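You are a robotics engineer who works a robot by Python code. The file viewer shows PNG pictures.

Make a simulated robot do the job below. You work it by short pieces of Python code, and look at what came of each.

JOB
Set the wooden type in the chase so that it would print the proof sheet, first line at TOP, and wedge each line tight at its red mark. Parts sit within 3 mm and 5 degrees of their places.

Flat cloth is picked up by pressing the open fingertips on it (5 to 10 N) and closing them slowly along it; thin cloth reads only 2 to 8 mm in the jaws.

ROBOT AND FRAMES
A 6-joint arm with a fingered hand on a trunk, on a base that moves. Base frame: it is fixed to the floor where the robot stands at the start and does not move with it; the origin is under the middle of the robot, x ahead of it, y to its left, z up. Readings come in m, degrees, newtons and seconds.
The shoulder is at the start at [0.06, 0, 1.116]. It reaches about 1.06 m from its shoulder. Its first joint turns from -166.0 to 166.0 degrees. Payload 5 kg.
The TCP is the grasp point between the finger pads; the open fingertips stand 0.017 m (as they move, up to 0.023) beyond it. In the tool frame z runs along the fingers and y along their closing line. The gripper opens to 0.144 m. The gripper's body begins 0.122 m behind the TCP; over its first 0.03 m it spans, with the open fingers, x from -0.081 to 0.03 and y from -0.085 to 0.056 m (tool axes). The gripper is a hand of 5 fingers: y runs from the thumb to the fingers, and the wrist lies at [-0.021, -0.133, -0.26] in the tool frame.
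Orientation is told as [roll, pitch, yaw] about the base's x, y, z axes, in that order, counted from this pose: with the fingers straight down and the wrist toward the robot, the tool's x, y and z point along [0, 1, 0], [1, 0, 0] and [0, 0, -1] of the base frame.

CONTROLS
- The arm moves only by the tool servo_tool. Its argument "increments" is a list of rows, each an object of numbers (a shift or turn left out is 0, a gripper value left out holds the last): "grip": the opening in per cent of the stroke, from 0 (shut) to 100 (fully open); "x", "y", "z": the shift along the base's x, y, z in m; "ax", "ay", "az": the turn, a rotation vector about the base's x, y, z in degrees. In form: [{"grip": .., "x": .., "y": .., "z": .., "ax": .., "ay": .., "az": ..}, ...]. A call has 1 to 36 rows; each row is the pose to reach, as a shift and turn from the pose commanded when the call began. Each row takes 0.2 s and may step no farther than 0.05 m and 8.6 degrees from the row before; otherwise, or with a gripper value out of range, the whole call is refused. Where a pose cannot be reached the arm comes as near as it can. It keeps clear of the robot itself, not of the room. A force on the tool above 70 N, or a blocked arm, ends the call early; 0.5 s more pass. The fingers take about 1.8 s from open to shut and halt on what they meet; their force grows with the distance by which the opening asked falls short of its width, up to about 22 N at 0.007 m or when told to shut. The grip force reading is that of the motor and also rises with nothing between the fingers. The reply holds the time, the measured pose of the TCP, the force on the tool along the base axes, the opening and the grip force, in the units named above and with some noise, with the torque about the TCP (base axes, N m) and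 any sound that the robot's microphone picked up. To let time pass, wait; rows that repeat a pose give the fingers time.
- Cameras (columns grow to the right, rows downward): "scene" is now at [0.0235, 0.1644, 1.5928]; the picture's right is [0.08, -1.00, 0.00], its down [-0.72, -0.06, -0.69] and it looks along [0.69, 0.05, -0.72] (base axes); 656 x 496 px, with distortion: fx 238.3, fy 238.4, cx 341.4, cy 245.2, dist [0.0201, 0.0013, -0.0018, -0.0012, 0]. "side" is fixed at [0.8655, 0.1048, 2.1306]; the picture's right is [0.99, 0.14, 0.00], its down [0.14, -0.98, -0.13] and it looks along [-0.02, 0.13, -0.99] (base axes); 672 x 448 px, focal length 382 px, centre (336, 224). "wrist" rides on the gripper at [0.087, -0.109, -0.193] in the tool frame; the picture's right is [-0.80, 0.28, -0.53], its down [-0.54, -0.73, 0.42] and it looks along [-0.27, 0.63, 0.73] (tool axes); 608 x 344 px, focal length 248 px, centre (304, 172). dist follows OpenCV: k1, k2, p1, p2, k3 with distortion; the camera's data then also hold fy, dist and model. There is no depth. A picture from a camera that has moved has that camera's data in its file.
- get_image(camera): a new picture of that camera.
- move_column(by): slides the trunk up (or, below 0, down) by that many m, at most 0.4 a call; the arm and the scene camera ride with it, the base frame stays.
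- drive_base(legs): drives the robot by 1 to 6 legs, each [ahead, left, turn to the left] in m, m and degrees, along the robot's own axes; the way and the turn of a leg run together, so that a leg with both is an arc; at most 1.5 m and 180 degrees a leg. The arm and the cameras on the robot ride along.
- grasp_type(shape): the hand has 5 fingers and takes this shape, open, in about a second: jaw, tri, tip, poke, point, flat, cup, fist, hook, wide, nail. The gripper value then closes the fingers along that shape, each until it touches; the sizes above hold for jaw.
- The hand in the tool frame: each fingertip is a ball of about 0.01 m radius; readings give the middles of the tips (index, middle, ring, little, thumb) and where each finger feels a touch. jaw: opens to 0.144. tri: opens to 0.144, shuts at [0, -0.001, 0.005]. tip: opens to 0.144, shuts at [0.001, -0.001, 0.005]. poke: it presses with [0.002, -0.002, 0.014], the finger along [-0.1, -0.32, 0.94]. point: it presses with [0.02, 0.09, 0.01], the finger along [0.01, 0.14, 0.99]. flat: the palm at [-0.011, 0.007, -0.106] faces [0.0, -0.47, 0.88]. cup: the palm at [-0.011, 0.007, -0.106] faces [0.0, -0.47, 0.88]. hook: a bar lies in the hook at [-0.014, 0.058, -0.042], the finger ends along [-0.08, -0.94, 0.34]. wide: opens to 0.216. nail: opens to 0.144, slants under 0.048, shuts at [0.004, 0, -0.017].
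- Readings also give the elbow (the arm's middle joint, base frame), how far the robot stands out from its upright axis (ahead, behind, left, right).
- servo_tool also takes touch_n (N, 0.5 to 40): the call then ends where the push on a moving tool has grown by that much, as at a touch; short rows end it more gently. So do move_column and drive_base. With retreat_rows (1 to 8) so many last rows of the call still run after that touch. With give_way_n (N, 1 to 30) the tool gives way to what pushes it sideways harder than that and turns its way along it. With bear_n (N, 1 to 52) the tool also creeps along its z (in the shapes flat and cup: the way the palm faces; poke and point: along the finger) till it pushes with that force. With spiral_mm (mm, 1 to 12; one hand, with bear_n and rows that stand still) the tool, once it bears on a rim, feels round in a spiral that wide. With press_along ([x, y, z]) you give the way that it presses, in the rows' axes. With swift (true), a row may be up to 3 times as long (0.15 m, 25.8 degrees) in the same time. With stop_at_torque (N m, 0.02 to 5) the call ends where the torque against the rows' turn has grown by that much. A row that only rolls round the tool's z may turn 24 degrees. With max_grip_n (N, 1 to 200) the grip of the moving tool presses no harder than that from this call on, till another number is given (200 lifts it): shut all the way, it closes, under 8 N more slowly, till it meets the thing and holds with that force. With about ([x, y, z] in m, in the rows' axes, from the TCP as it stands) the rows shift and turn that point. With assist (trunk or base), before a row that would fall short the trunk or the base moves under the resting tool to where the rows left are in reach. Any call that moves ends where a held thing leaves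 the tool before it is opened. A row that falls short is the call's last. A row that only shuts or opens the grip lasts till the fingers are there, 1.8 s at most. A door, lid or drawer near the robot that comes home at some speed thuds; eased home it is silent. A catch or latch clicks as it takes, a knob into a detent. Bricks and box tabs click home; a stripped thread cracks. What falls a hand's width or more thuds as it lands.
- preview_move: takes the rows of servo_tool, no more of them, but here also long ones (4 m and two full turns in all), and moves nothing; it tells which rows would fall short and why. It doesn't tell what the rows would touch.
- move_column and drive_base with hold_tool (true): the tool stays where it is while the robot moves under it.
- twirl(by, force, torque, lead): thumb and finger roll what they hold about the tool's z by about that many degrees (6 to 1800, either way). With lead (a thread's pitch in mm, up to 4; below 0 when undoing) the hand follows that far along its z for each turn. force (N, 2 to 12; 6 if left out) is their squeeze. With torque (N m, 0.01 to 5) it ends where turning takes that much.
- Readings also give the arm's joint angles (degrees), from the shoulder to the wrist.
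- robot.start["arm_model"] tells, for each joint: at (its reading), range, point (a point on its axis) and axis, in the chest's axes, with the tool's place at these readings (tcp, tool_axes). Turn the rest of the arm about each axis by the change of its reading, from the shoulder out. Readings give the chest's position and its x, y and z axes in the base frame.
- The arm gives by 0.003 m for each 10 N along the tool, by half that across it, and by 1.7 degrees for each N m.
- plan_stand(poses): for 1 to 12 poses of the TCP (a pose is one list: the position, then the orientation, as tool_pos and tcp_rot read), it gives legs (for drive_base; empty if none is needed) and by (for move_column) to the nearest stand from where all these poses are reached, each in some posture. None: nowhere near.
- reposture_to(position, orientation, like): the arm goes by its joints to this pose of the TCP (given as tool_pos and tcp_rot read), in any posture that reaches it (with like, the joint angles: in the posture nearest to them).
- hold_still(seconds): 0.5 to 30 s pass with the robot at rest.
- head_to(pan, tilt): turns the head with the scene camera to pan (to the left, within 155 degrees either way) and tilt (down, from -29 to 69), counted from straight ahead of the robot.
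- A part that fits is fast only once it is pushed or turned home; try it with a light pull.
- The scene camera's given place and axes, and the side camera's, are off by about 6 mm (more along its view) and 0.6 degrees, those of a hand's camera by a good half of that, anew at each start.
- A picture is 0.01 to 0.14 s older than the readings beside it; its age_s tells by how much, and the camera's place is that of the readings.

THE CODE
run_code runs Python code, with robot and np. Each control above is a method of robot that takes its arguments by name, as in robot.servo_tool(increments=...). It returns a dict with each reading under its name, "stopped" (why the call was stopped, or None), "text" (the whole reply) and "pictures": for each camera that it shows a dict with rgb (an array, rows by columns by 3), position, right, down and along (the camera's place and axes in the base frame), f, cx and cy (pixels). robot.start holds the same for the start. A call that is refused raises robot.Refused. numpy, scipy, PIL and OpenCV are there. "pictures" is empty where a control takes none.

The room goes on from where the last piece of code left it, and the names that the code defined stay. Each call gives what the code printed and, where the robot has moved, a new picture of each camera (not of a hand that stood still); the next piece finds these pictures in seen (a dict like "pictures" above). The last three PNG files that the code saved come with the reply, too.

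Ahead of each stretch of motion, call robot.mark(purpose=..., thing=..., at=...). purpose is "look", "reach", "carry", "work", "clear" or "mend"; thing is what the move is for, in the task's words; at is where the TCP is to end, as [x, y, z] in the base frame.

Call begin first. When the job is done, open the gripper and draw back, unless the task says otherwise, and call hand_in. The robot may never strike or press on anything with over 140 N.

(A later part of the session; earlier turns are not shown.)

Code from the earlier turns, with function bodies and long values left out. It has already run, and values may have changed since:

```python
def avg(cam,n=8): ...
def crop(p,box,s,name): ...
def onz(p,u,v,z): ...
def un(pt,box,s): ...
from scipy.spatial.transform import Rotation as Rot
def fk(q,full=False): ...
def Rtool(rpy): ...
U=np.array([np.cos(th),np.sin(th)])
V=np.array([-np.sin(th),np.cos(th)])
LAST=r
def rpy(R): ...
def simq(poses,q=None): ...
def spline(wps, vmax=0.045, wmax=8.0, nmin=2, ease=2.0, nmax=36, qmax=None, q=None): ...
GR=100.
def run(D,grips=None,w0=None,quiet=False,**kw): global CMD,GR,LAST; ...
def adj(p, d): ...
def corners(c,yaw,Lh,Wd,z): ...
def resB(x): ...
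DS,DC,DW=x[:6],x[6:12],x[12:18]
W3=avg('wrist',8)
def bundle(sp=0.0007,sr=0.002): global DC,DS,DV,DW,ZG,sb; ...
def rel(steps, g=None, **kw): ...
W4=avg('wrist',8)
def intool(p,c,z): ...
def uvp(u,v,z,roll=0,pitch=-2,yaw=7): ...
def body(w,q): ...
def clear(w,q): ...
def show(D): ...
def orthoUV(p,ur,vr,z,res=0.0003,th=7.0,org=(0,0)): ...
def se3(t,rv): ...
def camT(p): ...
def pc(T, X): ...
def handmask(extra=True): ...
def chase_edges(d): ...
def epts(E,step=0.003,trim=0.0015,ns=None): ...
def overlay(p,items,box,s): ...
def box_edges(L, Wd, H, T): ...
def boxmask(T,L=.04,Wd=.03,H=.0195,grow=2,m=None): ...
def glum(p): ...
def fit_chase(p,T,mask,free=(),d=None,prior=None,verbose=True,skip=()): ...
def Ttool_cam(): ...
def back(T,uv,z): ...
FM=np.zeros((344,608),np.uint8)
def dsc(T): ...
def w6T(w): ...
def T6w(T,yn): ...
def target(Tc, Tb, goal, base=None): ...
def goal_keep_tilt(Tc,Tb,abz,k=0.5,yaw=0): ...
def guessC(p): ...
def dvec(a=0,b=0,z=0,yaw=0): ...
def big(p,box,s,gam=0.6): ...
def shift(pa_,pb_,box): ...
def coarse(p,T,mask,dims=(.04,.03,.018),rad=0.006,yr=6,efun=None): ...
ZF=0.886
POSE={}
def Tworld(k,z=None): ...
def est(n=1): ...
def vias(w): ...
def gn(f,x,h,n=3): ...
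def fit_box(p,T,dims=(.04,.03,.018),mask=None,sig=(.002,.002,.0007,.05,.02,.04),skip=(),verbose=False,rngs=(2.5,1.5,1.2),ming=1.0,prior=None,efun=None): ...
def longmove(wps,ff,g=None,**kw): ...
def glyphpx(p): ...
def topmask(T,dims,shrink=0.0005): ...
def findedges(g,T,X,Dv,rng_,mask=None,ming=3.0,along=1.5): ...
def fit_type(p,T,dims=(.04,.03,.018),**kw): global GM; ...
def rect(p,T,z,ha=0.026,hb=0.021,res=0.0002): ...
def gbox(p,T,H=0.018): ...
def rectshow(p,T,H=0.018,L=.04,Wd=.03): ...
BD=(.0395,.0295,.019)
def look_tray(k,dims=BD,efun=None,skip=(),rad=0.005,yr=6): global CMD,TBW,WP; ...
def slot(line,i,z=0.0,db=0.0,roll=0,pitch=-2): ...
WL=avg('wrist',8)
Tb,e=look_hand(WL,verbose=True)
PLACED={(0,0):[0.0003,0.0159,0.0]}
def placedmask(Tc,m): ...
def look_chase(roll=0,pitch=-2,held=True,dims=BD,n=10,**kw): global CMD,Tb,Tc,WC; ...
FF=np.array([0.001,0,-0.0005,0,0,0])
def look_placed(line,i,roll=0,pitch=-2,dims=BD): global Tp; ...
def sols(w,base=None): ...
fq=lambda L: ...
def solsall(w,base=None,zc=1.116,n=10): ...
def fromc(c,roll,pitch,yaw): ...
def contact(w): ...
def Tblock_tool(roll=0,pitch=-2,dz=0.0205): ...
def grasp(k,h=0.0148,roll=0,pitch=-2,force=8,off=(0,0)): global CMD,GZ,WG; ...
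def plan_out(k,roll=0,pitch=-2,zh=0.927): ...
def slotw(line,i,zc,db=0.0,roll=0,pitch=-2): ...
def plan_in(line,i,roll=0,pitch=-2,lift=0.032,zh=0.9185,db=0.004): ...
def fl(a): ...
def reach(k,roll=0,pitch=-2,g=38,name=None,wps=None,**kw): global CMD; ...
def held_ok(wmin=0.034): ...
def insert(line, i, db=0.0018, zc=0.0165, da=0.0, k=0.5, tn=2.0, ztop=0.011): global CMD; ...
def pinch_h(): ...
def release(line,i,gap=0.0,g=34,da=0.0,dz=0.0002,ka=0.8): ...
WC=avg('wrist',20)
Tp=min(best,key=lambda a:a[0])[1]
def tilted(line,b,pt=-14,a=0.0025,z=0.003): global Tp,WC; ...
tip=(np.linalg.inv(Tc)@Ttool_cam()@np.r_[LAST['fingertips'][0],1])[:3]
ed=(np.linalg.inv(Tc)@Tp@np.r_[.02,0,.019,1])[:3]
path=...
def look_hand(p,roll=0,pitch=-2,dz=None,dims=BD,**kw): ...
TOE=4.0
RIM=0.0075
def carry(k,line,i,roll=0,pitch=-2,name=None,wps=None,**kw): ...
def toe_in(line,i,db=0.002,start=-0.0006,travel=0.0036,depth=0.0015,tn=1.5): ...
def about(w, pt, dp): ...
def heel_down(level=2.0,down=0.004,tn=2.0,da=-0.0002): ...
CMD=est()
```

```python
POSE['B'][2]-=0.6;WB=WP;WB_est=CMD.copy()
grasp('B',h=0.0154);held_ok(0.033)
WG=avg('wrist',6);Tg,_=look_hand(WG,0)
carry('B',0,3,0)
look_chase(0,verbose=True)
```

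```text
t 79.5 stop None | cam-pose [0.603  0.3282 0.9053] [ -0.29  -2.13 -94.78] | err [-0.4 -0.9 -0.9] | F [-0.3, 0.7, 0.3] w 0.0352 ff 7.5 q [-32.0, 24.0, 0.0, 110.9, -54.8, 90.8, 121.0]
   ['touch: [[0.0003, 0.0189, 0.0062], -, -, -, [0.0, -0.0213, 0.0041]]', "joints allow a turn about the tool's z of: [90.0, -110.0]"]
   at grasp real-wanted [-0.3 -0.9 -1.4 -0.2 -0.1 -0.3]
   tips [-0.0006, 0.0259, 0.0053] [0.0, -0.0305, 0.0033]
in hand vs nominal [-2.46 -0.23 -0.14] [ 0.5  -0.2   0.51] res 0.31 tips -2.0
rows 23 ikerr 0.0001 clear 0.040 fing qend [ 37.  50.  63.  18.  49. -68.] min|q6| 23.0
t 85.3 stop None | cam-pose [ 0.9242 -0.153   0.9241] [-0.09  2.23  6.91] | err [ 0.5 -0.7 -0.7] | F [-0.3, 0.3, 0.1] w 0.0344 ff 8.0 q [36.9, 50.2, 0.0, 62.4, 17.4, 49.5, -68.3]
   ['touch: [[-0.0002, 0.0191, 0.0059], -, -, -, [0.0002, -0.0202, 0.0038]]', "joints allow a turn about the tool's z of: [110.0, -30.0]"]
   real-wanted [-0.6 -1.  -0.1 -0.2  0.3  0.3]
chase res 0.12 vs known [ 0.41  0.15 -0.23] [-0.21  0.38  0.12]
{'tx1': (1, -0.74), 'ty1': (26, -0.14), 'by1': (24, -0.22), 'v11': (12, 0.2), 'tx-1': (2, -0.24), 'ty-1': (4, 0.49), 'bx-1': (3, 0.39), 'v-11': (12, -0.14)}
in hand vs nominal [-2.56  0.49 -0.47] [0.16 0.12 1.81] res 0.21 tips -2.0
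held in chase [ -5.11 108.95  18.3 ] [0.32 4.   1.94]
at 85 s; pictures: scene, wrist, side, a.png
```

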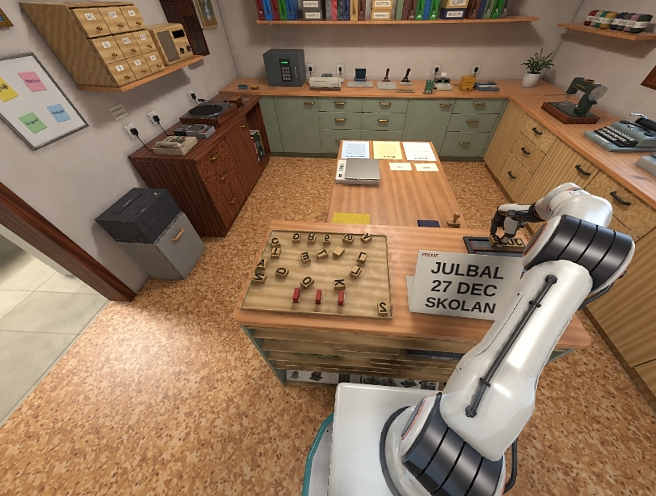

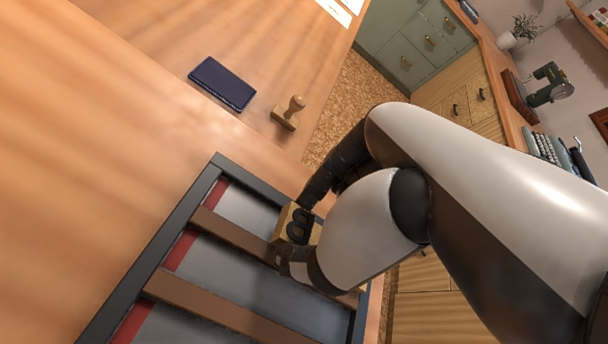

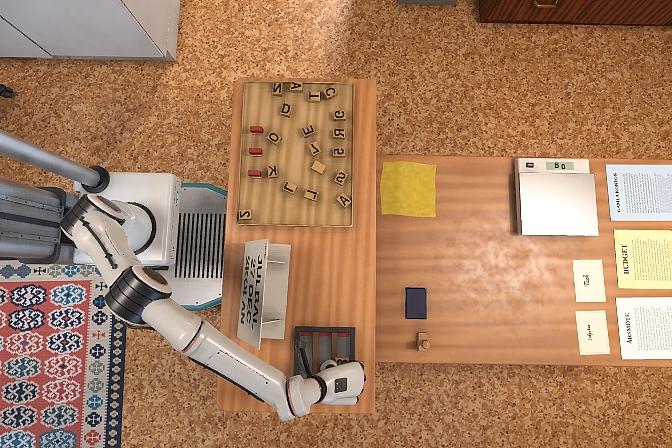

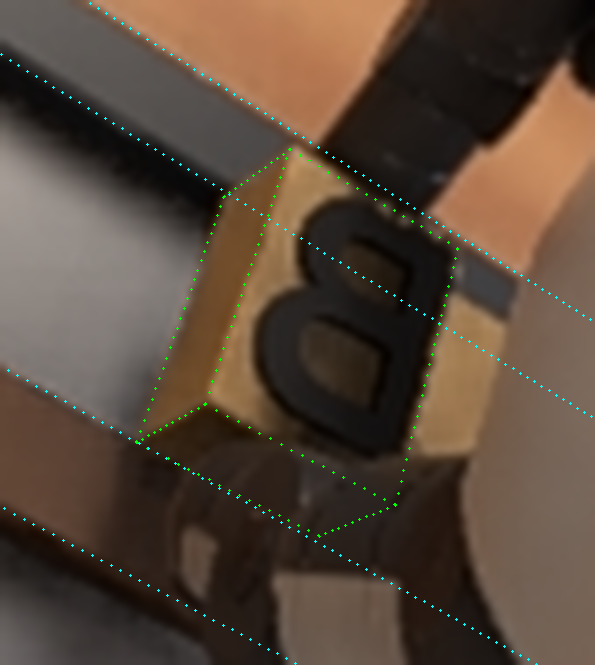

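```python
rr=toe_in(0,3);Wprev=WC
look_chase(0);print('pinch',pinch_h(),shift(Wprev,WC,(286,212,308,240)))
```

```text
shift [  4.5  -0.2 -10.9  -0.1  -0.   -1.9]
t 87.5 stop None | cam-pose [ 0.9311 -0.1513  0.914 ] [0.05 2.31 5.04] | err [-1.1  1.9  0.8] | F [0.5, -0.3, 0.5] w 0.0344 ff 7.5 q [36.3, 51.4, 0.0, 61.7, 16.8, 47.9, -65.2]
   ['touch: [[-0.0008, 0.0188, 0.0056], -, -, -, [0.0002, -0.0206, 0.0043]]', "joints allow a turn about the tool's z of: [20.0, -30.0]"]
chase res 0.12 vs known [ 0.05  0.44 -0.42] [-0.17  0.37  0.09]
in hand vs nominal [-2.58  0.48 -0.26] [ 0.14 -0.01  1.7 ] res 0.19 tips -2.0
held in chase [  1.68 109.56   8.48] [ 0.43  3.97 -0.02]
pinch [  5.2075 108.9313  22.2464] [ 0.0402 -0.0053]
at 88 s; pictures: scene, wrist, side, a.png
```

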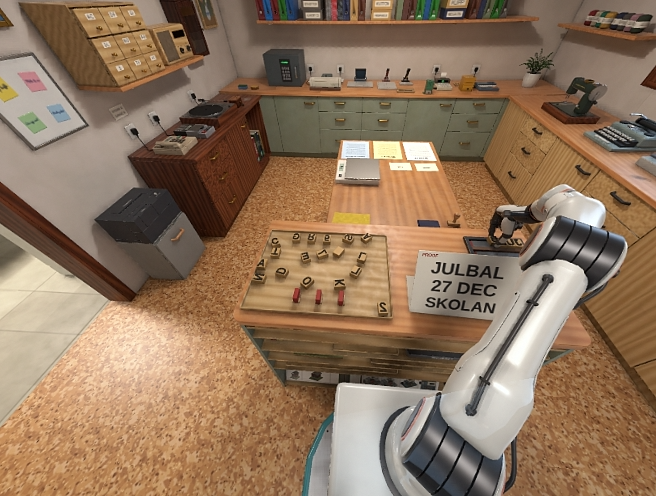

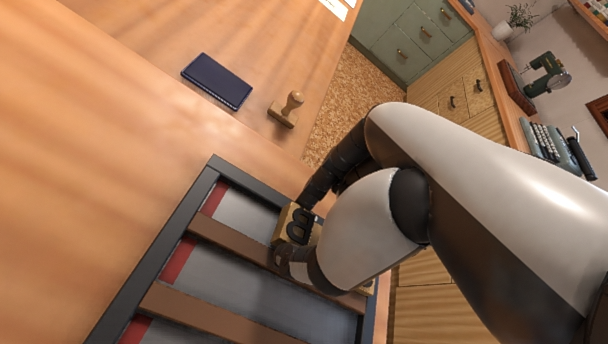

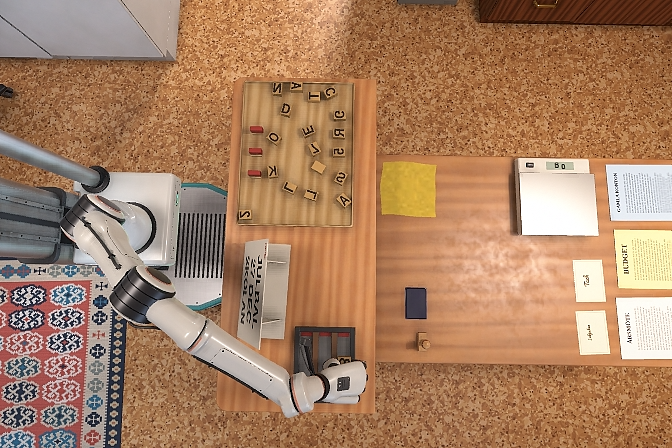

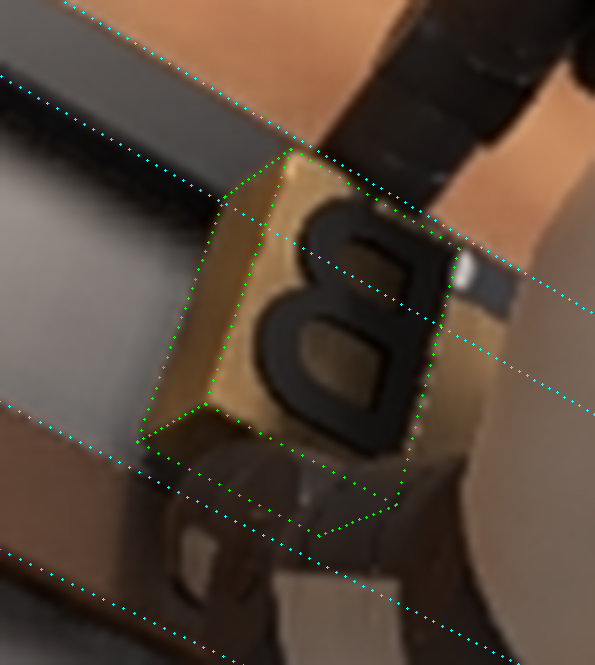

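```python
def heel_down(level=2.0,down=0.005,tn=2.0,da=-0.0002,db=0.0):
    Tw=w6T(CMD)@np.linalg.inv(Ttool_cam())@Tb;pt=(Tw@np.r_[.02,0,0,1])[:3];n=int(round(down/0.001))
    D=[about(CMD,pt,-level*np.clip(j/3,0,1))+dvec(da,db,-0.001*(j+0.7)) for j in range(n)]
    return run(np.array(D),touch_n=tn)
rr=heel_down(da=-0.0006,db=-0.001);Wprev=WC
look_chase(0);print('pinch',pinch_h(),shift(Wprev,WC,(286,212,308,240)))
```

```text
t 88.9 stop stopped in row 4: the force on the tool changed by as much as was asked; the commanded pose now lies on the row's line, as far along as the tool got | cam-pose [ 0.9291 -0.1529  0.9127] [-0.07  1.16  4.62] | err [-0.2  0.1  4. ] | F [-0.4, -0.3, 1.9] w 0.0341 ff 7.5 q [36.7, 50.6, 0.0, 63.7, 19.7, 45.7, -66.6]
   ['touch: [[-0.0002, 0.0186, 0.0069], -, -, -, [0.0004, -0.0207, 0.004]]', "joints allow a turn about the tool's z of: [20.0, -30.0]", "stopped in row 4: the force on the tool changed by as much as was asked; the commanded pose now lies on the row's line, as far along as the tool got"]
chase res 0.12 vs known [ 0.02  0.28 -0.3 ] [-0.16  0.53  0.09]
in hand vs nominal [-2.65  0.51 -0.23] [ 0.39 -0.11  1.82] res 0.17 tips -2.0
held in chase [  0.86 108.36   6.79] [ 0.57  2.53 -0.33]
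pinch [  4.131  107.7033  20.6068] [0.0058 0.2496]
at 89 s; pictures: scene, wrist, side, a.png
```

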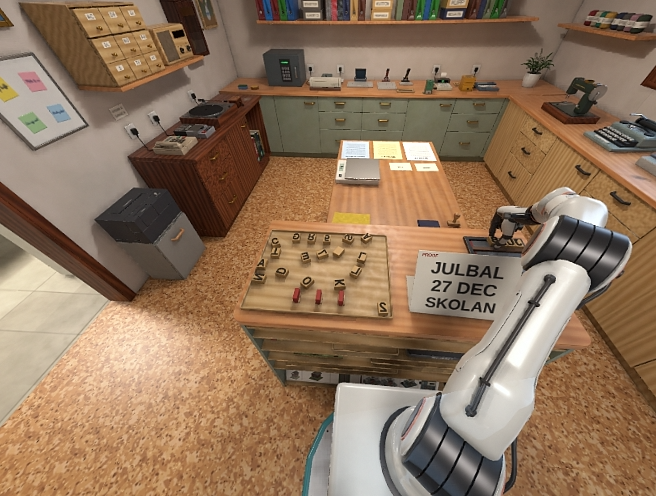

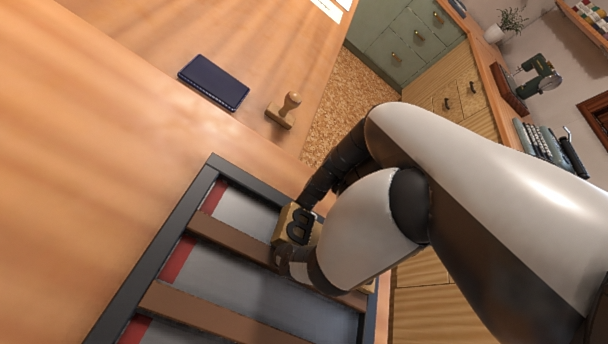

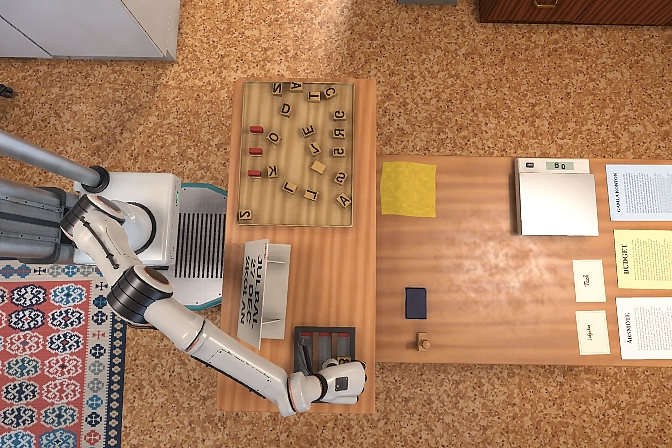

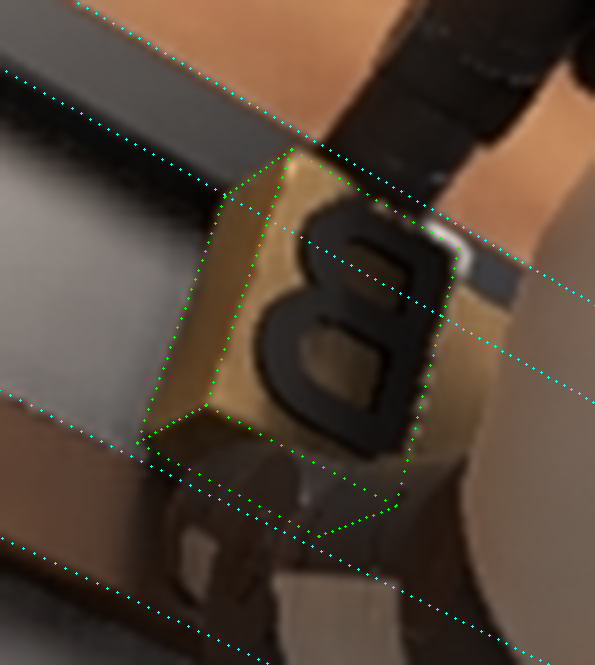

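```python
rr=rel([dvec(-0.0013,0,0.0003)]+[dvec(-0.0013,-0.0003,-z) for z in(.0008,.0018,.0028,.0038,.0048)],touch_n=2.0);Wprev=WC
look_chase(0);print('pinch',pinch_h(),shift(Wprev,WC,(286,212,308,240)))
```

```text
t 90.1 stop stopped in row 4: the force on the tool changed by as much as was asked; the commanded pose now lies on the row's line, as far along as the tool got | cam-pose [ 0.9294 -0.1534  0.9125] [-0.01  1.09  4.68] | err [1.2 0.4 4.9] | F [0.0, -1.0, 1.9] w 0.0345 ff 8.5 q [36.7, 50.5, 0.0, 64.0, 19.9, 45.5, -66.7]
   ['touch: [[0.0014, 0.0202, 0.0082], -, -, -, [-0.0002, -0.0208, 0.0045]]', "joints allow a turn about the tool's z of: [20.0, -30.0]", "stopped in row 4: the force on the tool changed by as much as was asked; the commanded pose now lies on the row's line, as far along as the tool got"]
chase res 0.12 vs known [ 0.53 -0.21 -0.38] [-0.18  0.42  0.13]
in hand vs nominal [-2.98  0.51 -0.49] [ 0.19 -0.09  1.7 ] res 0.2 tips -2.0
held in chase [  0.06 108.63   6.51] [ 0.43  2.63 -0.44]
pinch [  3.6789 107.9523  20.5663] [-0.0403 -0.0252]
at 90 s; pictures: scene, wrist, side, a.png
```

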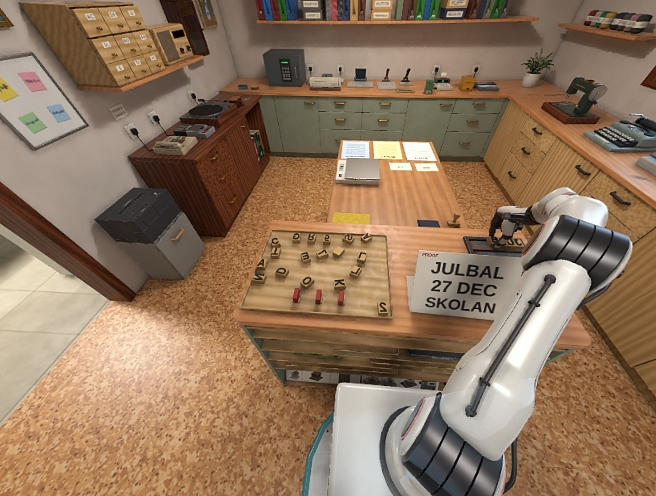

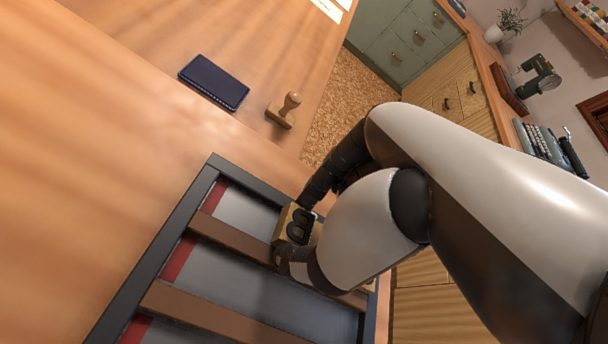

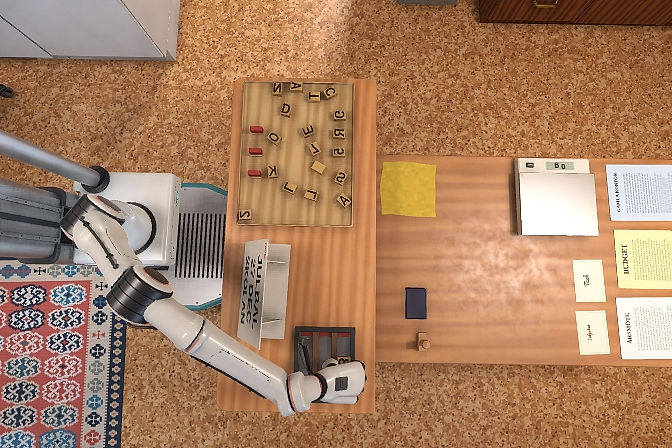

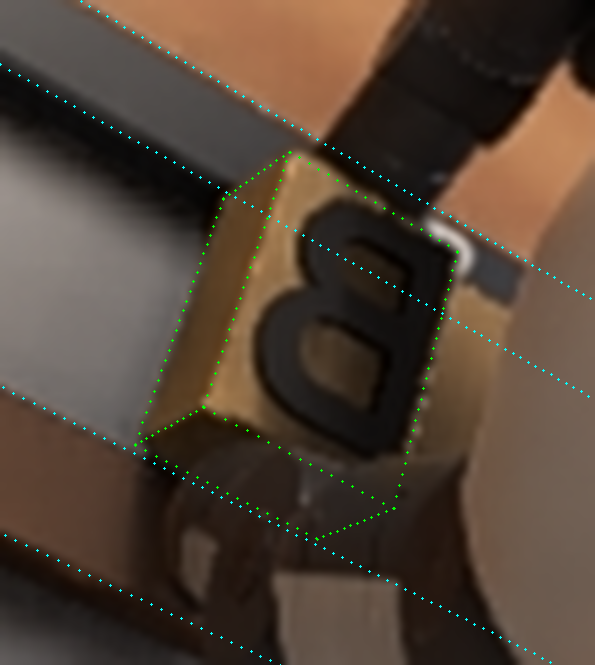

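```python
rr=release(0,3,ka=0,dz=0.0003)
look_placed(0,3,0)
```

```text
slide -2.3, across 0.0
t 92.0 stop None | cam-pose [ 0.9309 -0.1549  0.9138] [-0.13  1.11  4.67] | err [1.2 1.1 1.2] | F [0.0, 0.4, 0.0] w 0.0495 ff 0.1 q [36.8, 50.9, 0.0, 63.2, 19.4, 46.0, -66.6]
   ["joints allow a turn about the tool's z of: [20.0, -30.0]"]
chase res 0.12 vs known [ 1.04  0.4  -0.14] [-0.15  0.29  0.13]
{'tx1': (2, -0.1), 'ty1': (26, -0.01), 'by1': (26, -0.08), 'v11': (10, 0.09), 'tx-1': (1, 0.25), 'v-11': (9, -0.02)}
placed 0 3 [  0.31 107.11  -0.83] [ 0.   -0.05  0.07] res 0.14
at 92 s; pictures: scene, wrist, side, a.png
```

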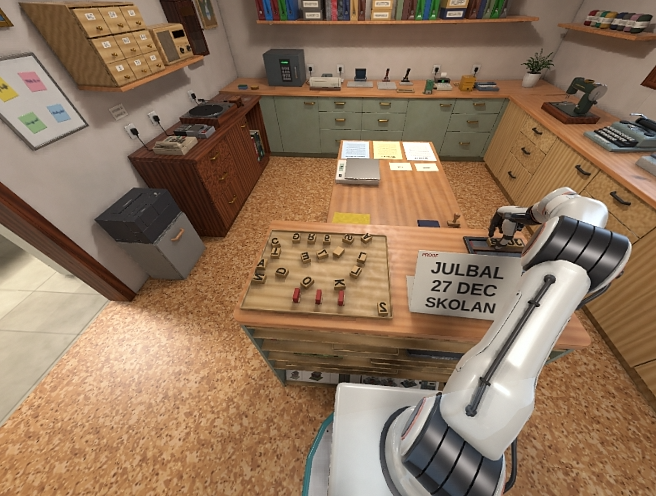

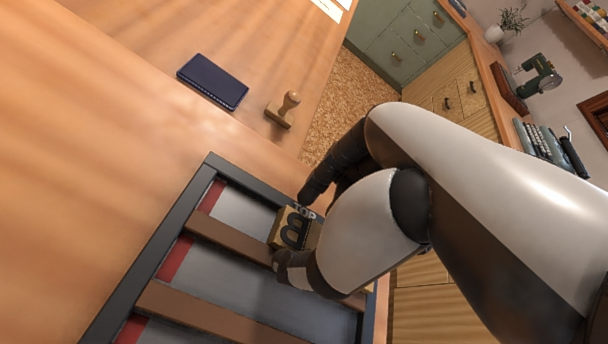

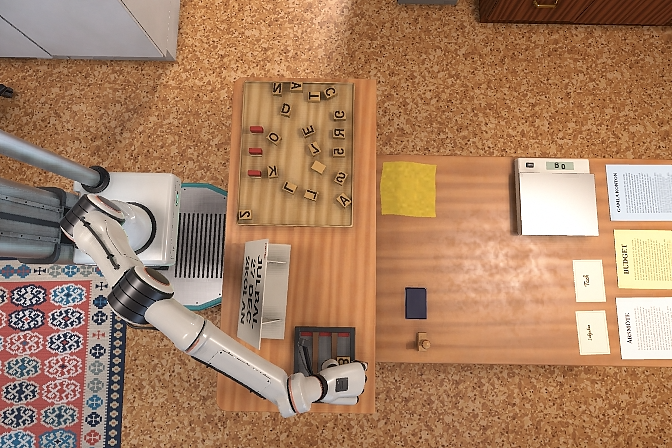

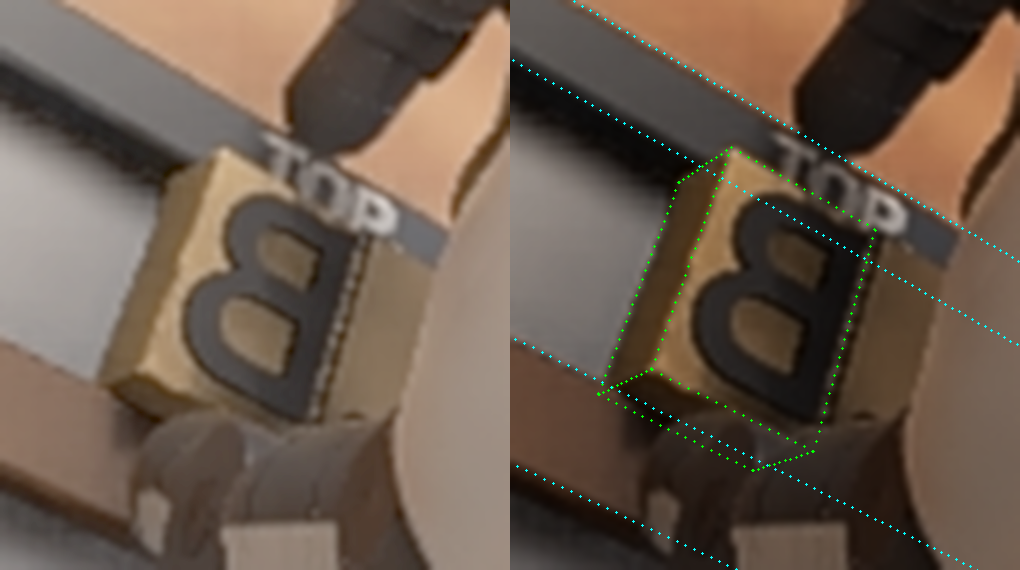

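```python
def fkw(q):
    p,R=fk(q);A=np.array(LAST['chest axes']).T;return A@p+np.array(LAST['chest position']),A@R
def jpath(qa,qb,n=12):
    for t in np.linspace(0,1,n):
        q=qa+(qb-qa)*t;p,R=fkw(q);w=np.r_[p,rpy(R)];low=min(c[2]-r_ for c,r_,_ in body(w,q))
        print(np.round(p,3),np.round(w[3:]),np.round(q).astype(int),'%.3f %s'%clear(w,q),'low %.3f'%low)
wA=fromc(np.r_[POSE['A2'][:2],0.96],-15,-2,POSE['A2'][2]);s=solsall(wA);print(fq(s),fq(solsall(fromc(np.r_[POSE['A2'][:2],0.901],-15,-2,POSE['A2'][2]))))
w1=CMD+[0,0,0.05,0,0,0];q1=simq([(w1[:3],Rtool(w1[3:]))])[0][0]
jpath(q1,s[0])
print('plus branch')
for roll in(-30,-33):
    print(roll,[fq(solsall(fromc(np.r_[POSE['A2'][:2],z],roll,-2,POSE['A2'][2]))) for z in(.901,.93,.96)],fq(sols(slotw(0,4,.907,0,roll,2))))
```

```text
[[2, 60, 41, -101, -123, 81]] [[2, 63, 44, -106, -115, 73]]
[ 0.931 -0.155  0.963] [-0.  1.  5.] [ 37  48  61  15  51 -64] 0.130 cam low 0.955
[ 0.975 -0.198  0.975] [-15.  -3.   1.] [ 33  49  60   5  35 -51] 0.137 arm3 low 0.964
[ 1.034 -0.216  1.017] [-28. -12.   3.] [ 30  50  58  -6  19 -38] 0.143 arm3 low 0.997
[ 1.098 -0.194  1.076] [-40. -22.  12.] [ 27  51  56 -17   3 -25] 0.147 arm3 low 1.046
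[ 1.155 -0.128  1.137] [-52. -30.  28.] [ 24  52  54 -27 -12 -11] 0.150 arm3 low 1.061
[ 1.19  -0.024  1.183] [-63. -34.  48.] [ 21  53  52 -38 -28   2] 0.152 arm3 low 1.061
[1.194 0.102 1.202] [-71. -32.  70.] [ 18  54  50 -48 -44  15] 0.152 arm3 low 1.061
[1.162 0.228 1.188] [-71. -27.  90.] [ 14  55  49 -59 -60  28] 0.152 arm3 low 1.061
[1.098 0.33  1.144] [-64. -21. 107.] [ 11  57  47 -69 -75  41] 0.151 arm3 low 1.061
[1.014 0.387 1.08 ] [-52. -14. 120.] [  8  58  45 -80 -91  55] 0.149 arm3 low 1.052
[0.929 0.391 1.014] [-35.  -8. 131.] [   5   59   43  -91 -107   68] 0.146 arm3 low 0.995
[0.86  0.348 0.965] [-15.  -2. 141.] [   2   60   41 -101 -123   81] 0.143 arm3 low 0.954
plus branch
-30 [[[6, 54, 63, 14, 100, 165], [6, 54, 63, -104, -100, 47]], [[6, 52, 63, 13, 103, 166], [6, 52, 63, -103, -103, 50]], [[6, 50, 62, 12, 106, 167], [6, 50, 62, -101, -106, 54]]] [[24, 39, 88, -42, 13, -4]]
-33 [[[6, 53, 66, 17, 99, 162], [6, 53, 66, -102, -99, 42]], [[6, 51, 66, 16, 101, 163], [6, 51, 66, -101, -101, 45]], [[6, 49, 65, 15, 104, 164], [6, 49, 65, -100, -104, 49]]] [[23, 39, 89, -60, 14, 13]]
at 92 s; pictures: none, as the robot has not moved
```

```python
crop(WL,(130,15,260,135),8,'a.png')
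crop(W4,(150,195,350,335),6,'b.png')
crop(W3,(270,10,340,80),12,'c.png')
```

```text
at 92 s; pictures: a.png, b.png, c.png
```

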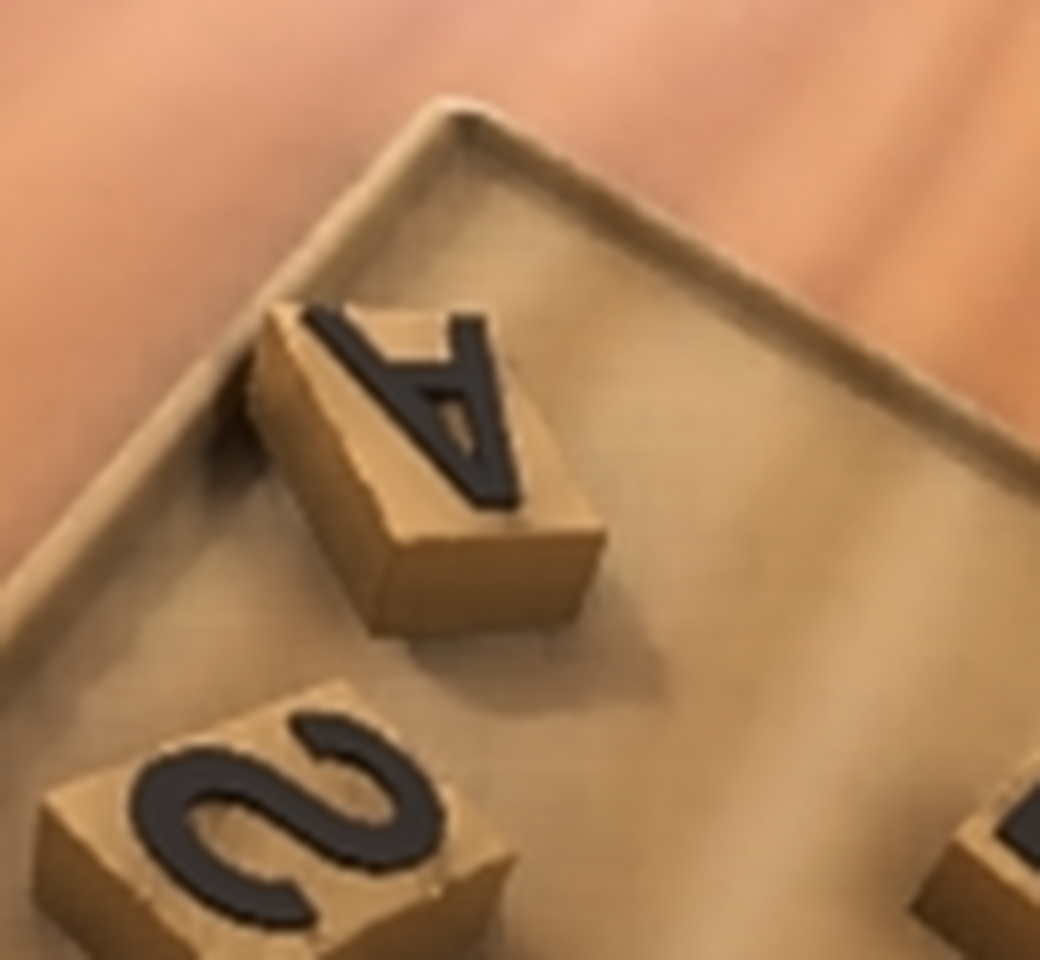

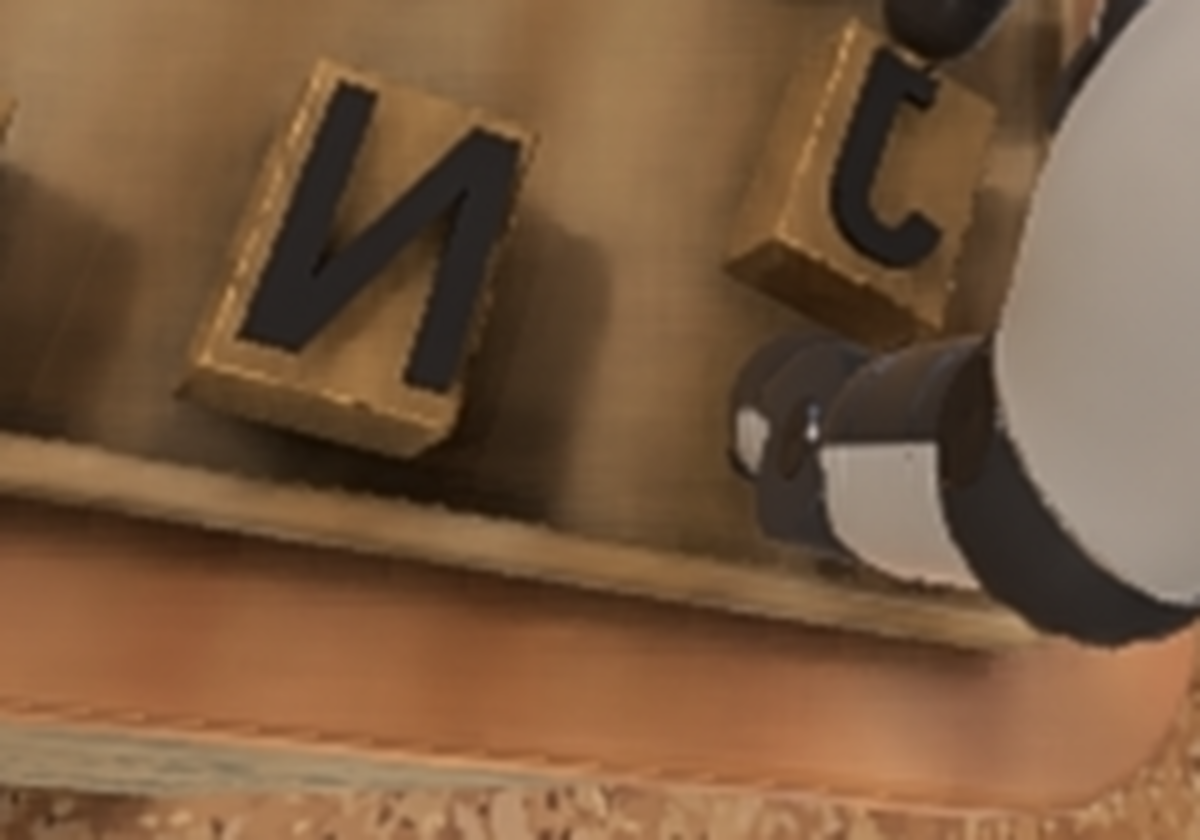

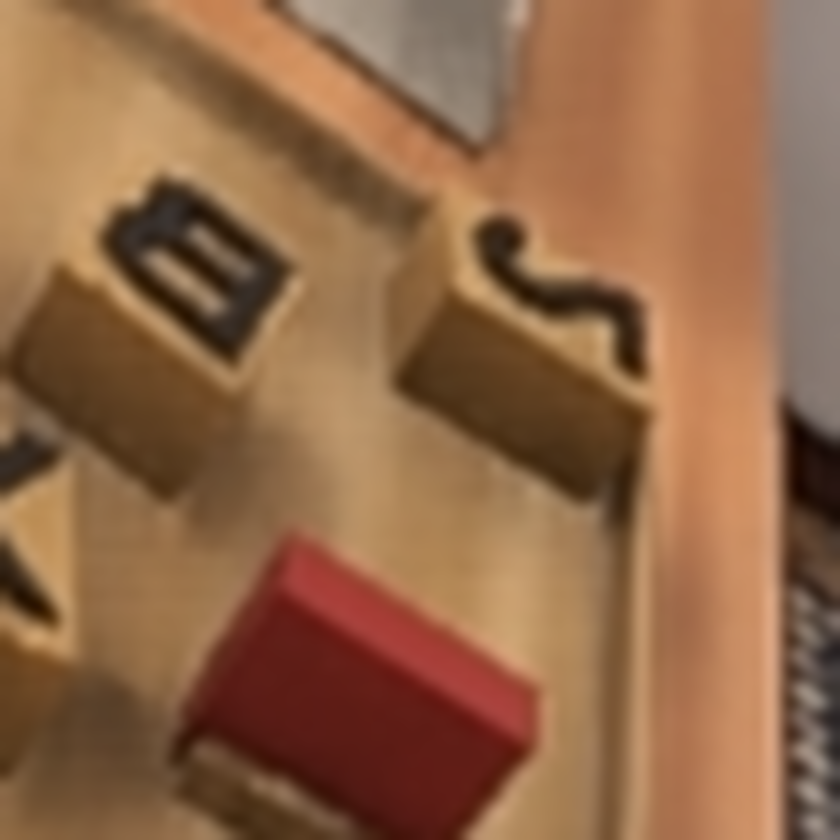

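```python
pa=adj(WL,DW);f8=lambda q:un(q,(130,15),8)
def uv_(X): return np.round([X[:2]@U,X[:2]@V],4)
for nm,qs in dict(right_foot=[(465,160),(760,335),(1030,500)],far_foot=[(465,160),(200,460),(5,695)]).items(): print(nm,[uv_(onz(pa,*f8(q),ZF)) for q in qs])
for h in(.004,.006,.008,.010):
    print(h,'right in-top',[uv_(onz(pa,*f8(q),ZF+h)) for q in[(465,115),(760,297),(1030,462)]],'far in-top',[uv_(onz(pa,*f8(q),ZF+h)) for q in[(465,115),(200,405),(5,645)]],'far out-top',[uv_(onz(pa,*f8(q),ZF+h)) for q in[(200,365),(5,585)]])
print('A2 corners',[uv_(c) for c in corners(POSE['A2'][:2],POSE['A2'][2],.04,.03,0)],[uv_(onz(pa,*f8(q),ZF)) for q in[(372,633),(570,625),(248,408)]])
pa=adj(W4,DW);f6=lambda q:un(q,(150,195),6)
for h in(.005,.007): print(h,'left in-top',[uv_(onz(pa,*f6(q),ZF+h)) for q in[(0,432),(400,505),(750,565)]],'out',[uv_(onz(pa,*f6(q),ZF+h)) for q in[(0,475),(400,548),(750,605)]])
print('N foot',[uv_(onz(pa,*f6(q),ZF)) for q in[(177,395),(408,458)]])
pa=adj(W3,DW);f12=lambda q:un(q,(270,10),12)
print('2 foot',[uv_(onz(pa,*f12(q),ZF)) for q in[(395,380),(590,500)]],'near foot',[uv_(onz(pa,*f12(q),ZF)) for q in[(607,560),(597,800)]],'near top',[uv_(onz(pa,*f12(q),ZF+.006)) for q in[(632,560),(625,800)]])
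```

```text
right_foot [array([0.9193, 0.1615]), array([0.869 , 0.1608]), array([0.8168, 0.1614])]
far_foot [array([0.9193, 0.1615]), array([0.9217, 0.251 ]), array([0.9221, 0.302 ])]
0.004 right in-top [array([0.922 , 0.1566]), array([0.8715, 0.157 ]), array([0.8197, 0.157 ])] far in-top [array([0.922 , 0.1566]), array([0.9245, 0.2456]), array([0.9241, 0.2982])] far out-top [array([0.9275, 0.2386]), array([0.9281, 0.2896])]
0.006 right in-top [array([0.9214, 0.1594]), array([0.8713, 0.1598]), array([0.82  , 0.1598])] far in-top [array([0.9214, 0.1594]), array([0.9238, 0.2477]), array([0.9234, 0.2998])] far out-top [array([0.9268, 0.2407]), array([0.9274, 0.2913])]
0.008 right in-top [array([0.9207, 0.1623]), array([0.8711, 0.1627]), array([0.8202, 0.1627])] far in-top [array([0.9207, 0.1623]), array([0.9232, 0.2497]), array([0.9228, 0.3014])] far out-top [array([0.9261, 0.2429]), array([0.9267, 0.293 ])]
0.01 right in-top [array([0.9201, 0.1651]), array([0.8709, 0.1655]), array([0.8205, 0.1655])] far in-top [array([0.9201, 0.1651]), array([0.9225, 0.2518]), array([0.9221, 0.303 ])] far out-top [array([0.9254, 0.245 ]), array([0.926 , 0.2947])]
A2 corners [array([0.8717, 0.2456]), array([0.8932, 0.2665]), array([0.9211, 0.2377]), array([0.8995, 0.2169])] [array([0.8933, 0.2655]), array([0.8725, 0.2461]), array([0.9212, 0.2375])]
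0.005 left in-top [array([0.6988, 0.6499]), array([0.6533, 0.6506]), array([0.6042, 0.6508])] out [array([0.6972, 0.6542]), array([0.652 , 0.6553]), array([0.6035, 0.6557])]
0.007 left in-top [array([0.6988, 0.6503]), array([0.6538, 0.6509]), array([0.6051, 0.6511])] out [array([0.6973, 0.6546]), array([0.6525, 0.6556]), array([0.6045, 0.656 ])]
N foot [array([0.6817, 0.6417]), array([0.6524, 0.6441])]
2 foot [array([0.5937, 0.2055]), array([0.5551, 0.2021])] near foot [array([0.5512, 0.2163]), array([0.5516, 0.2822])] near top [array([0.5504, 0.2239]), array([0.5506, 0.2885])]
at 92 s; pictures: none, as the robot has not moved
```

```python
def plan_to(w,zn=0.958):
    v=vias(w);v[0][3]=0.5*(CMD[3]+w[3])
    near=w+(v[-1]-w)*np.r_[[0.12]*2,0,0,0,0.08];near[2]=zn
    W=[CMD+[0,0,0.028,0,0,0]]
    if (v[0][:2]-CMD[:2])@V>0.07: W.append(v[0])
    if np.linalg.norm(v[1][:2]-w[:2])>0.13: W.append(v[1])
    return W+[near,w]
def rot2(y): y=np.radians(y);return np.array([[np.cos(y),-np.sin(y)],[np.sin(y),np.cos(y)]])
def grasp(k,h=0.0154,roll=0,pitch=-2,force=8,off=(0,0),dyaw=0):
    global CMD,GZ,WG
    y=POSE[k][2]+dyaw;o=rot2(y)@np.array([off[0]-0.0015,off[1]])
    t=fromc(np.r_[POSE[k][:2]+o,ZF+h],roll,pitch,y)
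    d=t-CMD;fr=[(.6,.2),(1,.55),(1,.87),(1,1)]
    D=[CMD+d*np.r_[a,a,b_,a,a,a] for a,b_ in fr]+[t]
    rr=run(np.array(D),[GR]*4+[0],max_grip_n=force);e_=est();GZ=0.5*(contact(e_)[2]+ZF+h)+0.0048
    print('   at grasp real-wanted',np.round((e_-t)*[1e3,1e3,1e3,1,1,1],1));CMD=0.5*(e_+t);return rr
y=POSE['A2'][2]-90
w=fromc(np.r_[POSE['A2'][:2]+rot2(y)@[-0.002,0.005],0.927],0,-2,y)
print(fq(sols(w)),fq(sols(fromc(np.r_[0.86*U+0.222*V,.901],0,-2,10))),fq(sols(fromc(np.r_[0.86*U+0.222*V,.901],0,-2,100))),fq(sols(fromc(np.r_[0.86*U+0.222*V,.901],0,-2,20))),fq(sols(fromc(np.r_[0.86*U+0.222*V,.901],0,-2,110))))
CMD=est()
reach('A2',g=29,wps=plan_to(w))
look_tray('A2')
```

```text
[[0, 32, 93, 39, 41, -92]] [[-8, 24, 111, -26, 8, 26]] [[4, 47, 72, 16, 86, -139]] [[-5, 24, 110, 36, 10, -47]] [[3, 52, 64, 9, 96, -148]]
rows 15 ikerr 0.0000 clear 0.080 cam qend [ -0.  32.  93.  39.  41. -92.] min|q6| 33.0
t 96.0 stop None | cam-pose [0.855  0.35   0.9314] [ 0.   -2.18 51.27] | err [-0.8 -0.3  0.1] | F [-0.8, 0.2, -0.2] w 0.0418 ff 0.3 q [0.4, 32.2, 0.0, 93.4, 40.1, 41.0, -93.1]
   ["joints allow a turn about the tool's z of: [20.0, -80.0]"]
   real-wanted [-0.1 -1.  -0.5  0.  -0.2  0.1]
A2 seen at [  0.8599   0.3479 142.1201] change [-0.4 -1.2  1. ] res 0.32 glyph (array([-1.3,  1.6]), array([36.2, 26. ]), np.float32(6.61), np.float32(0.17))
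at 96 s; pictures: scene, wrist, side, a.png
```

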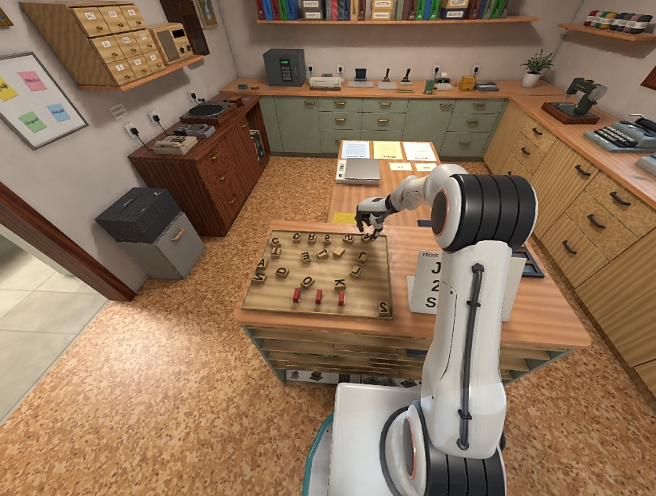

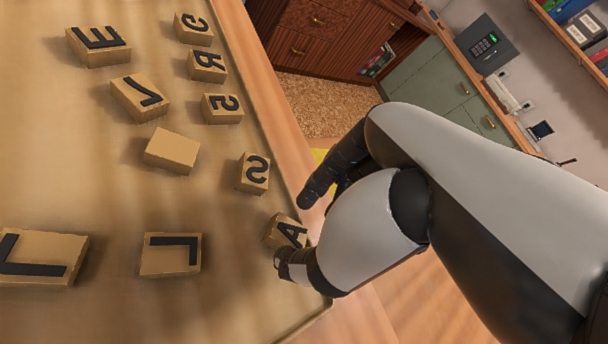

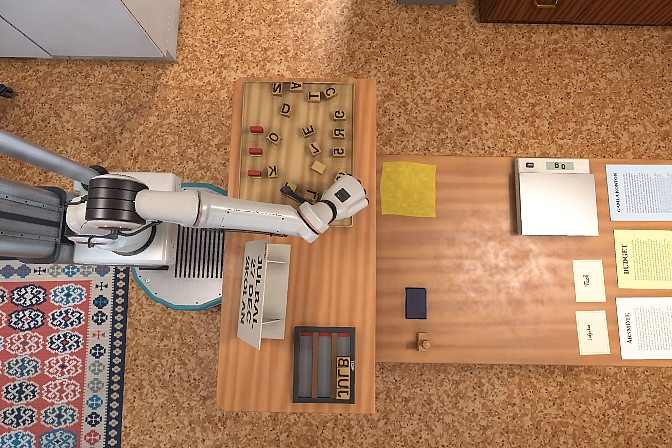

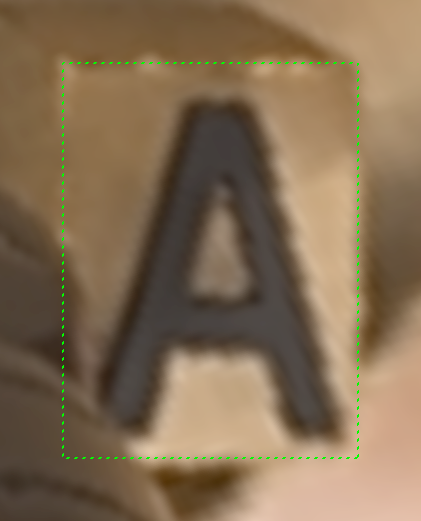

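```python
spot=0.85*U+0.225*V
print(fq(sols(fromc(np.r_[spot,.901],0,-2,26))),fq(sols(fromc(np.r_[spot,.901],0,-2,116))),fq(sols(fromc(np.r_[spot,.93],0,-2,116))))
assert sols(fromc(np.r_[spot,.93],0,-2,116))
grasp('A2',h=0.0145,off=(-0.001,0.005),dyaw=-90)
assert 0.022<LAST['grip_width']<0.033,LAST['grip_width']
w=fromc(np.r_[spot+rot2(26)@[-0.001,0.005],ZF+0.0148],0,-2,26);w[2]=CMD[2]
robot.mark(purpose='carry',thing='type A',at=fl(w))
mid=0.5*(CMD+w)+[0,0,0.010,0,0,0]
D=spline([CMD,CMD+(w-CMD)*0.08+[0,0,.007,0,0,0],mid,w+(CMD-w)*0.05+[0,0,.006,0,0,0],w],vmax=0.015,wmax=6,qmax=10)
D=np.vstack([D,D[-1]]);rr=run(D,[0]*(len(D)-1)+[29])
POSE['A2']=np.r_[spot,116]
w2=fromc(np.r_[spot,0.927],0,-2,116)
robot.mark(purpose='reach',thing='type A',at=fl(np.r_[spot,.906]))
D=spline([CMD,CMD+[0,0,0.022,0,0,0],0.5*(CMD+w2)*[1,1,0,1,1,1]+[0,0,w2[2]+0.004,0,0,0],w2],vmax=0.03,qmax=14)
Q,E=simq([(x[:3],Rtool(x[3:])) for x in D]);print(len(D),E.max(),min(clear(x,q) for x,q in zip(D,Q)),np.round(D[:4,2],3),np.round(D[:4,5]))
rr=run(D,np.r_[[29]*2,np.linspace(29,38,len(D)-4),38,38])
look_tray('A2')
```

```text
[[-3, 24, 111, 50, 14, -69]] [[3, 52, 63, 5, 100, -153]] [[3, 50, 62, 3, 103, -153]]
t 98.6 stop None | cam-pose [0.8547 0.3496 0.9063] [ 0.05 -2.21 52.06] | err [0.6 1.  1. ] | F [-0.7, -0.2, -0.6] w 0.027 ff 8.1 q [0.5, 34.6, 0.0, 93.7, 43.2, 39.9, -97.1]
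   ['touch: [[-0.0001, 0.0143, 0.0052], -, -, -, [0.0011, -0.016, 0.0041]]', "joints allow a turn about the tool's z of: [20.0, -80.0]"]
   at grasp real-wanted [ 0.2  0.3  0.9 -0.  -0.2 -0.1]
t 101.5 stop None | cam-pose [0.812  0.3311 0.9052] [ 0.08 -1.99 26.19] | err [-0.7  0.3 -0.6] | F [-0.4, -0.4, 0.6] w 0.0413 ff 0.1 q [-3.5, 23.6, 0.0, 111.5, 52.0, 14.1, -71.0]
   ["joints allow a turn about the tool's z of: [0.0, -110.0]"]
15 8.606461152578277e-05 (np.float64(0.058896788106807325), 'cam') [0.913 0.93  0.932 0.934] [26. 27. 34. 41.]
t 104.8 stop None | cam-pose [0.8155 0.3269 0.9325] [ -0.27  -2.14 116.1 ] | err [-0.9  0.4  0.7] | F [0.8, -0.4, 0.3] w 0.0551 ff 0.1 q [2.8, 50.3, 0.0, 62.5, 4.1, 102.5, -153.3]
   ["joints allow a turn about the tool's z of: [90.0, -10.0]"]
A2 seen at [  0.8143   0.3241 118.7959] change [-1.9 -2.8  2.8] res 0.26 glyph (array([-1.1, -0.8]), array([36.6, 28. ]), np.float32(0.43), np.float32(0.1))
at 105 s; pictures: scene, wrist, side, a.png
```

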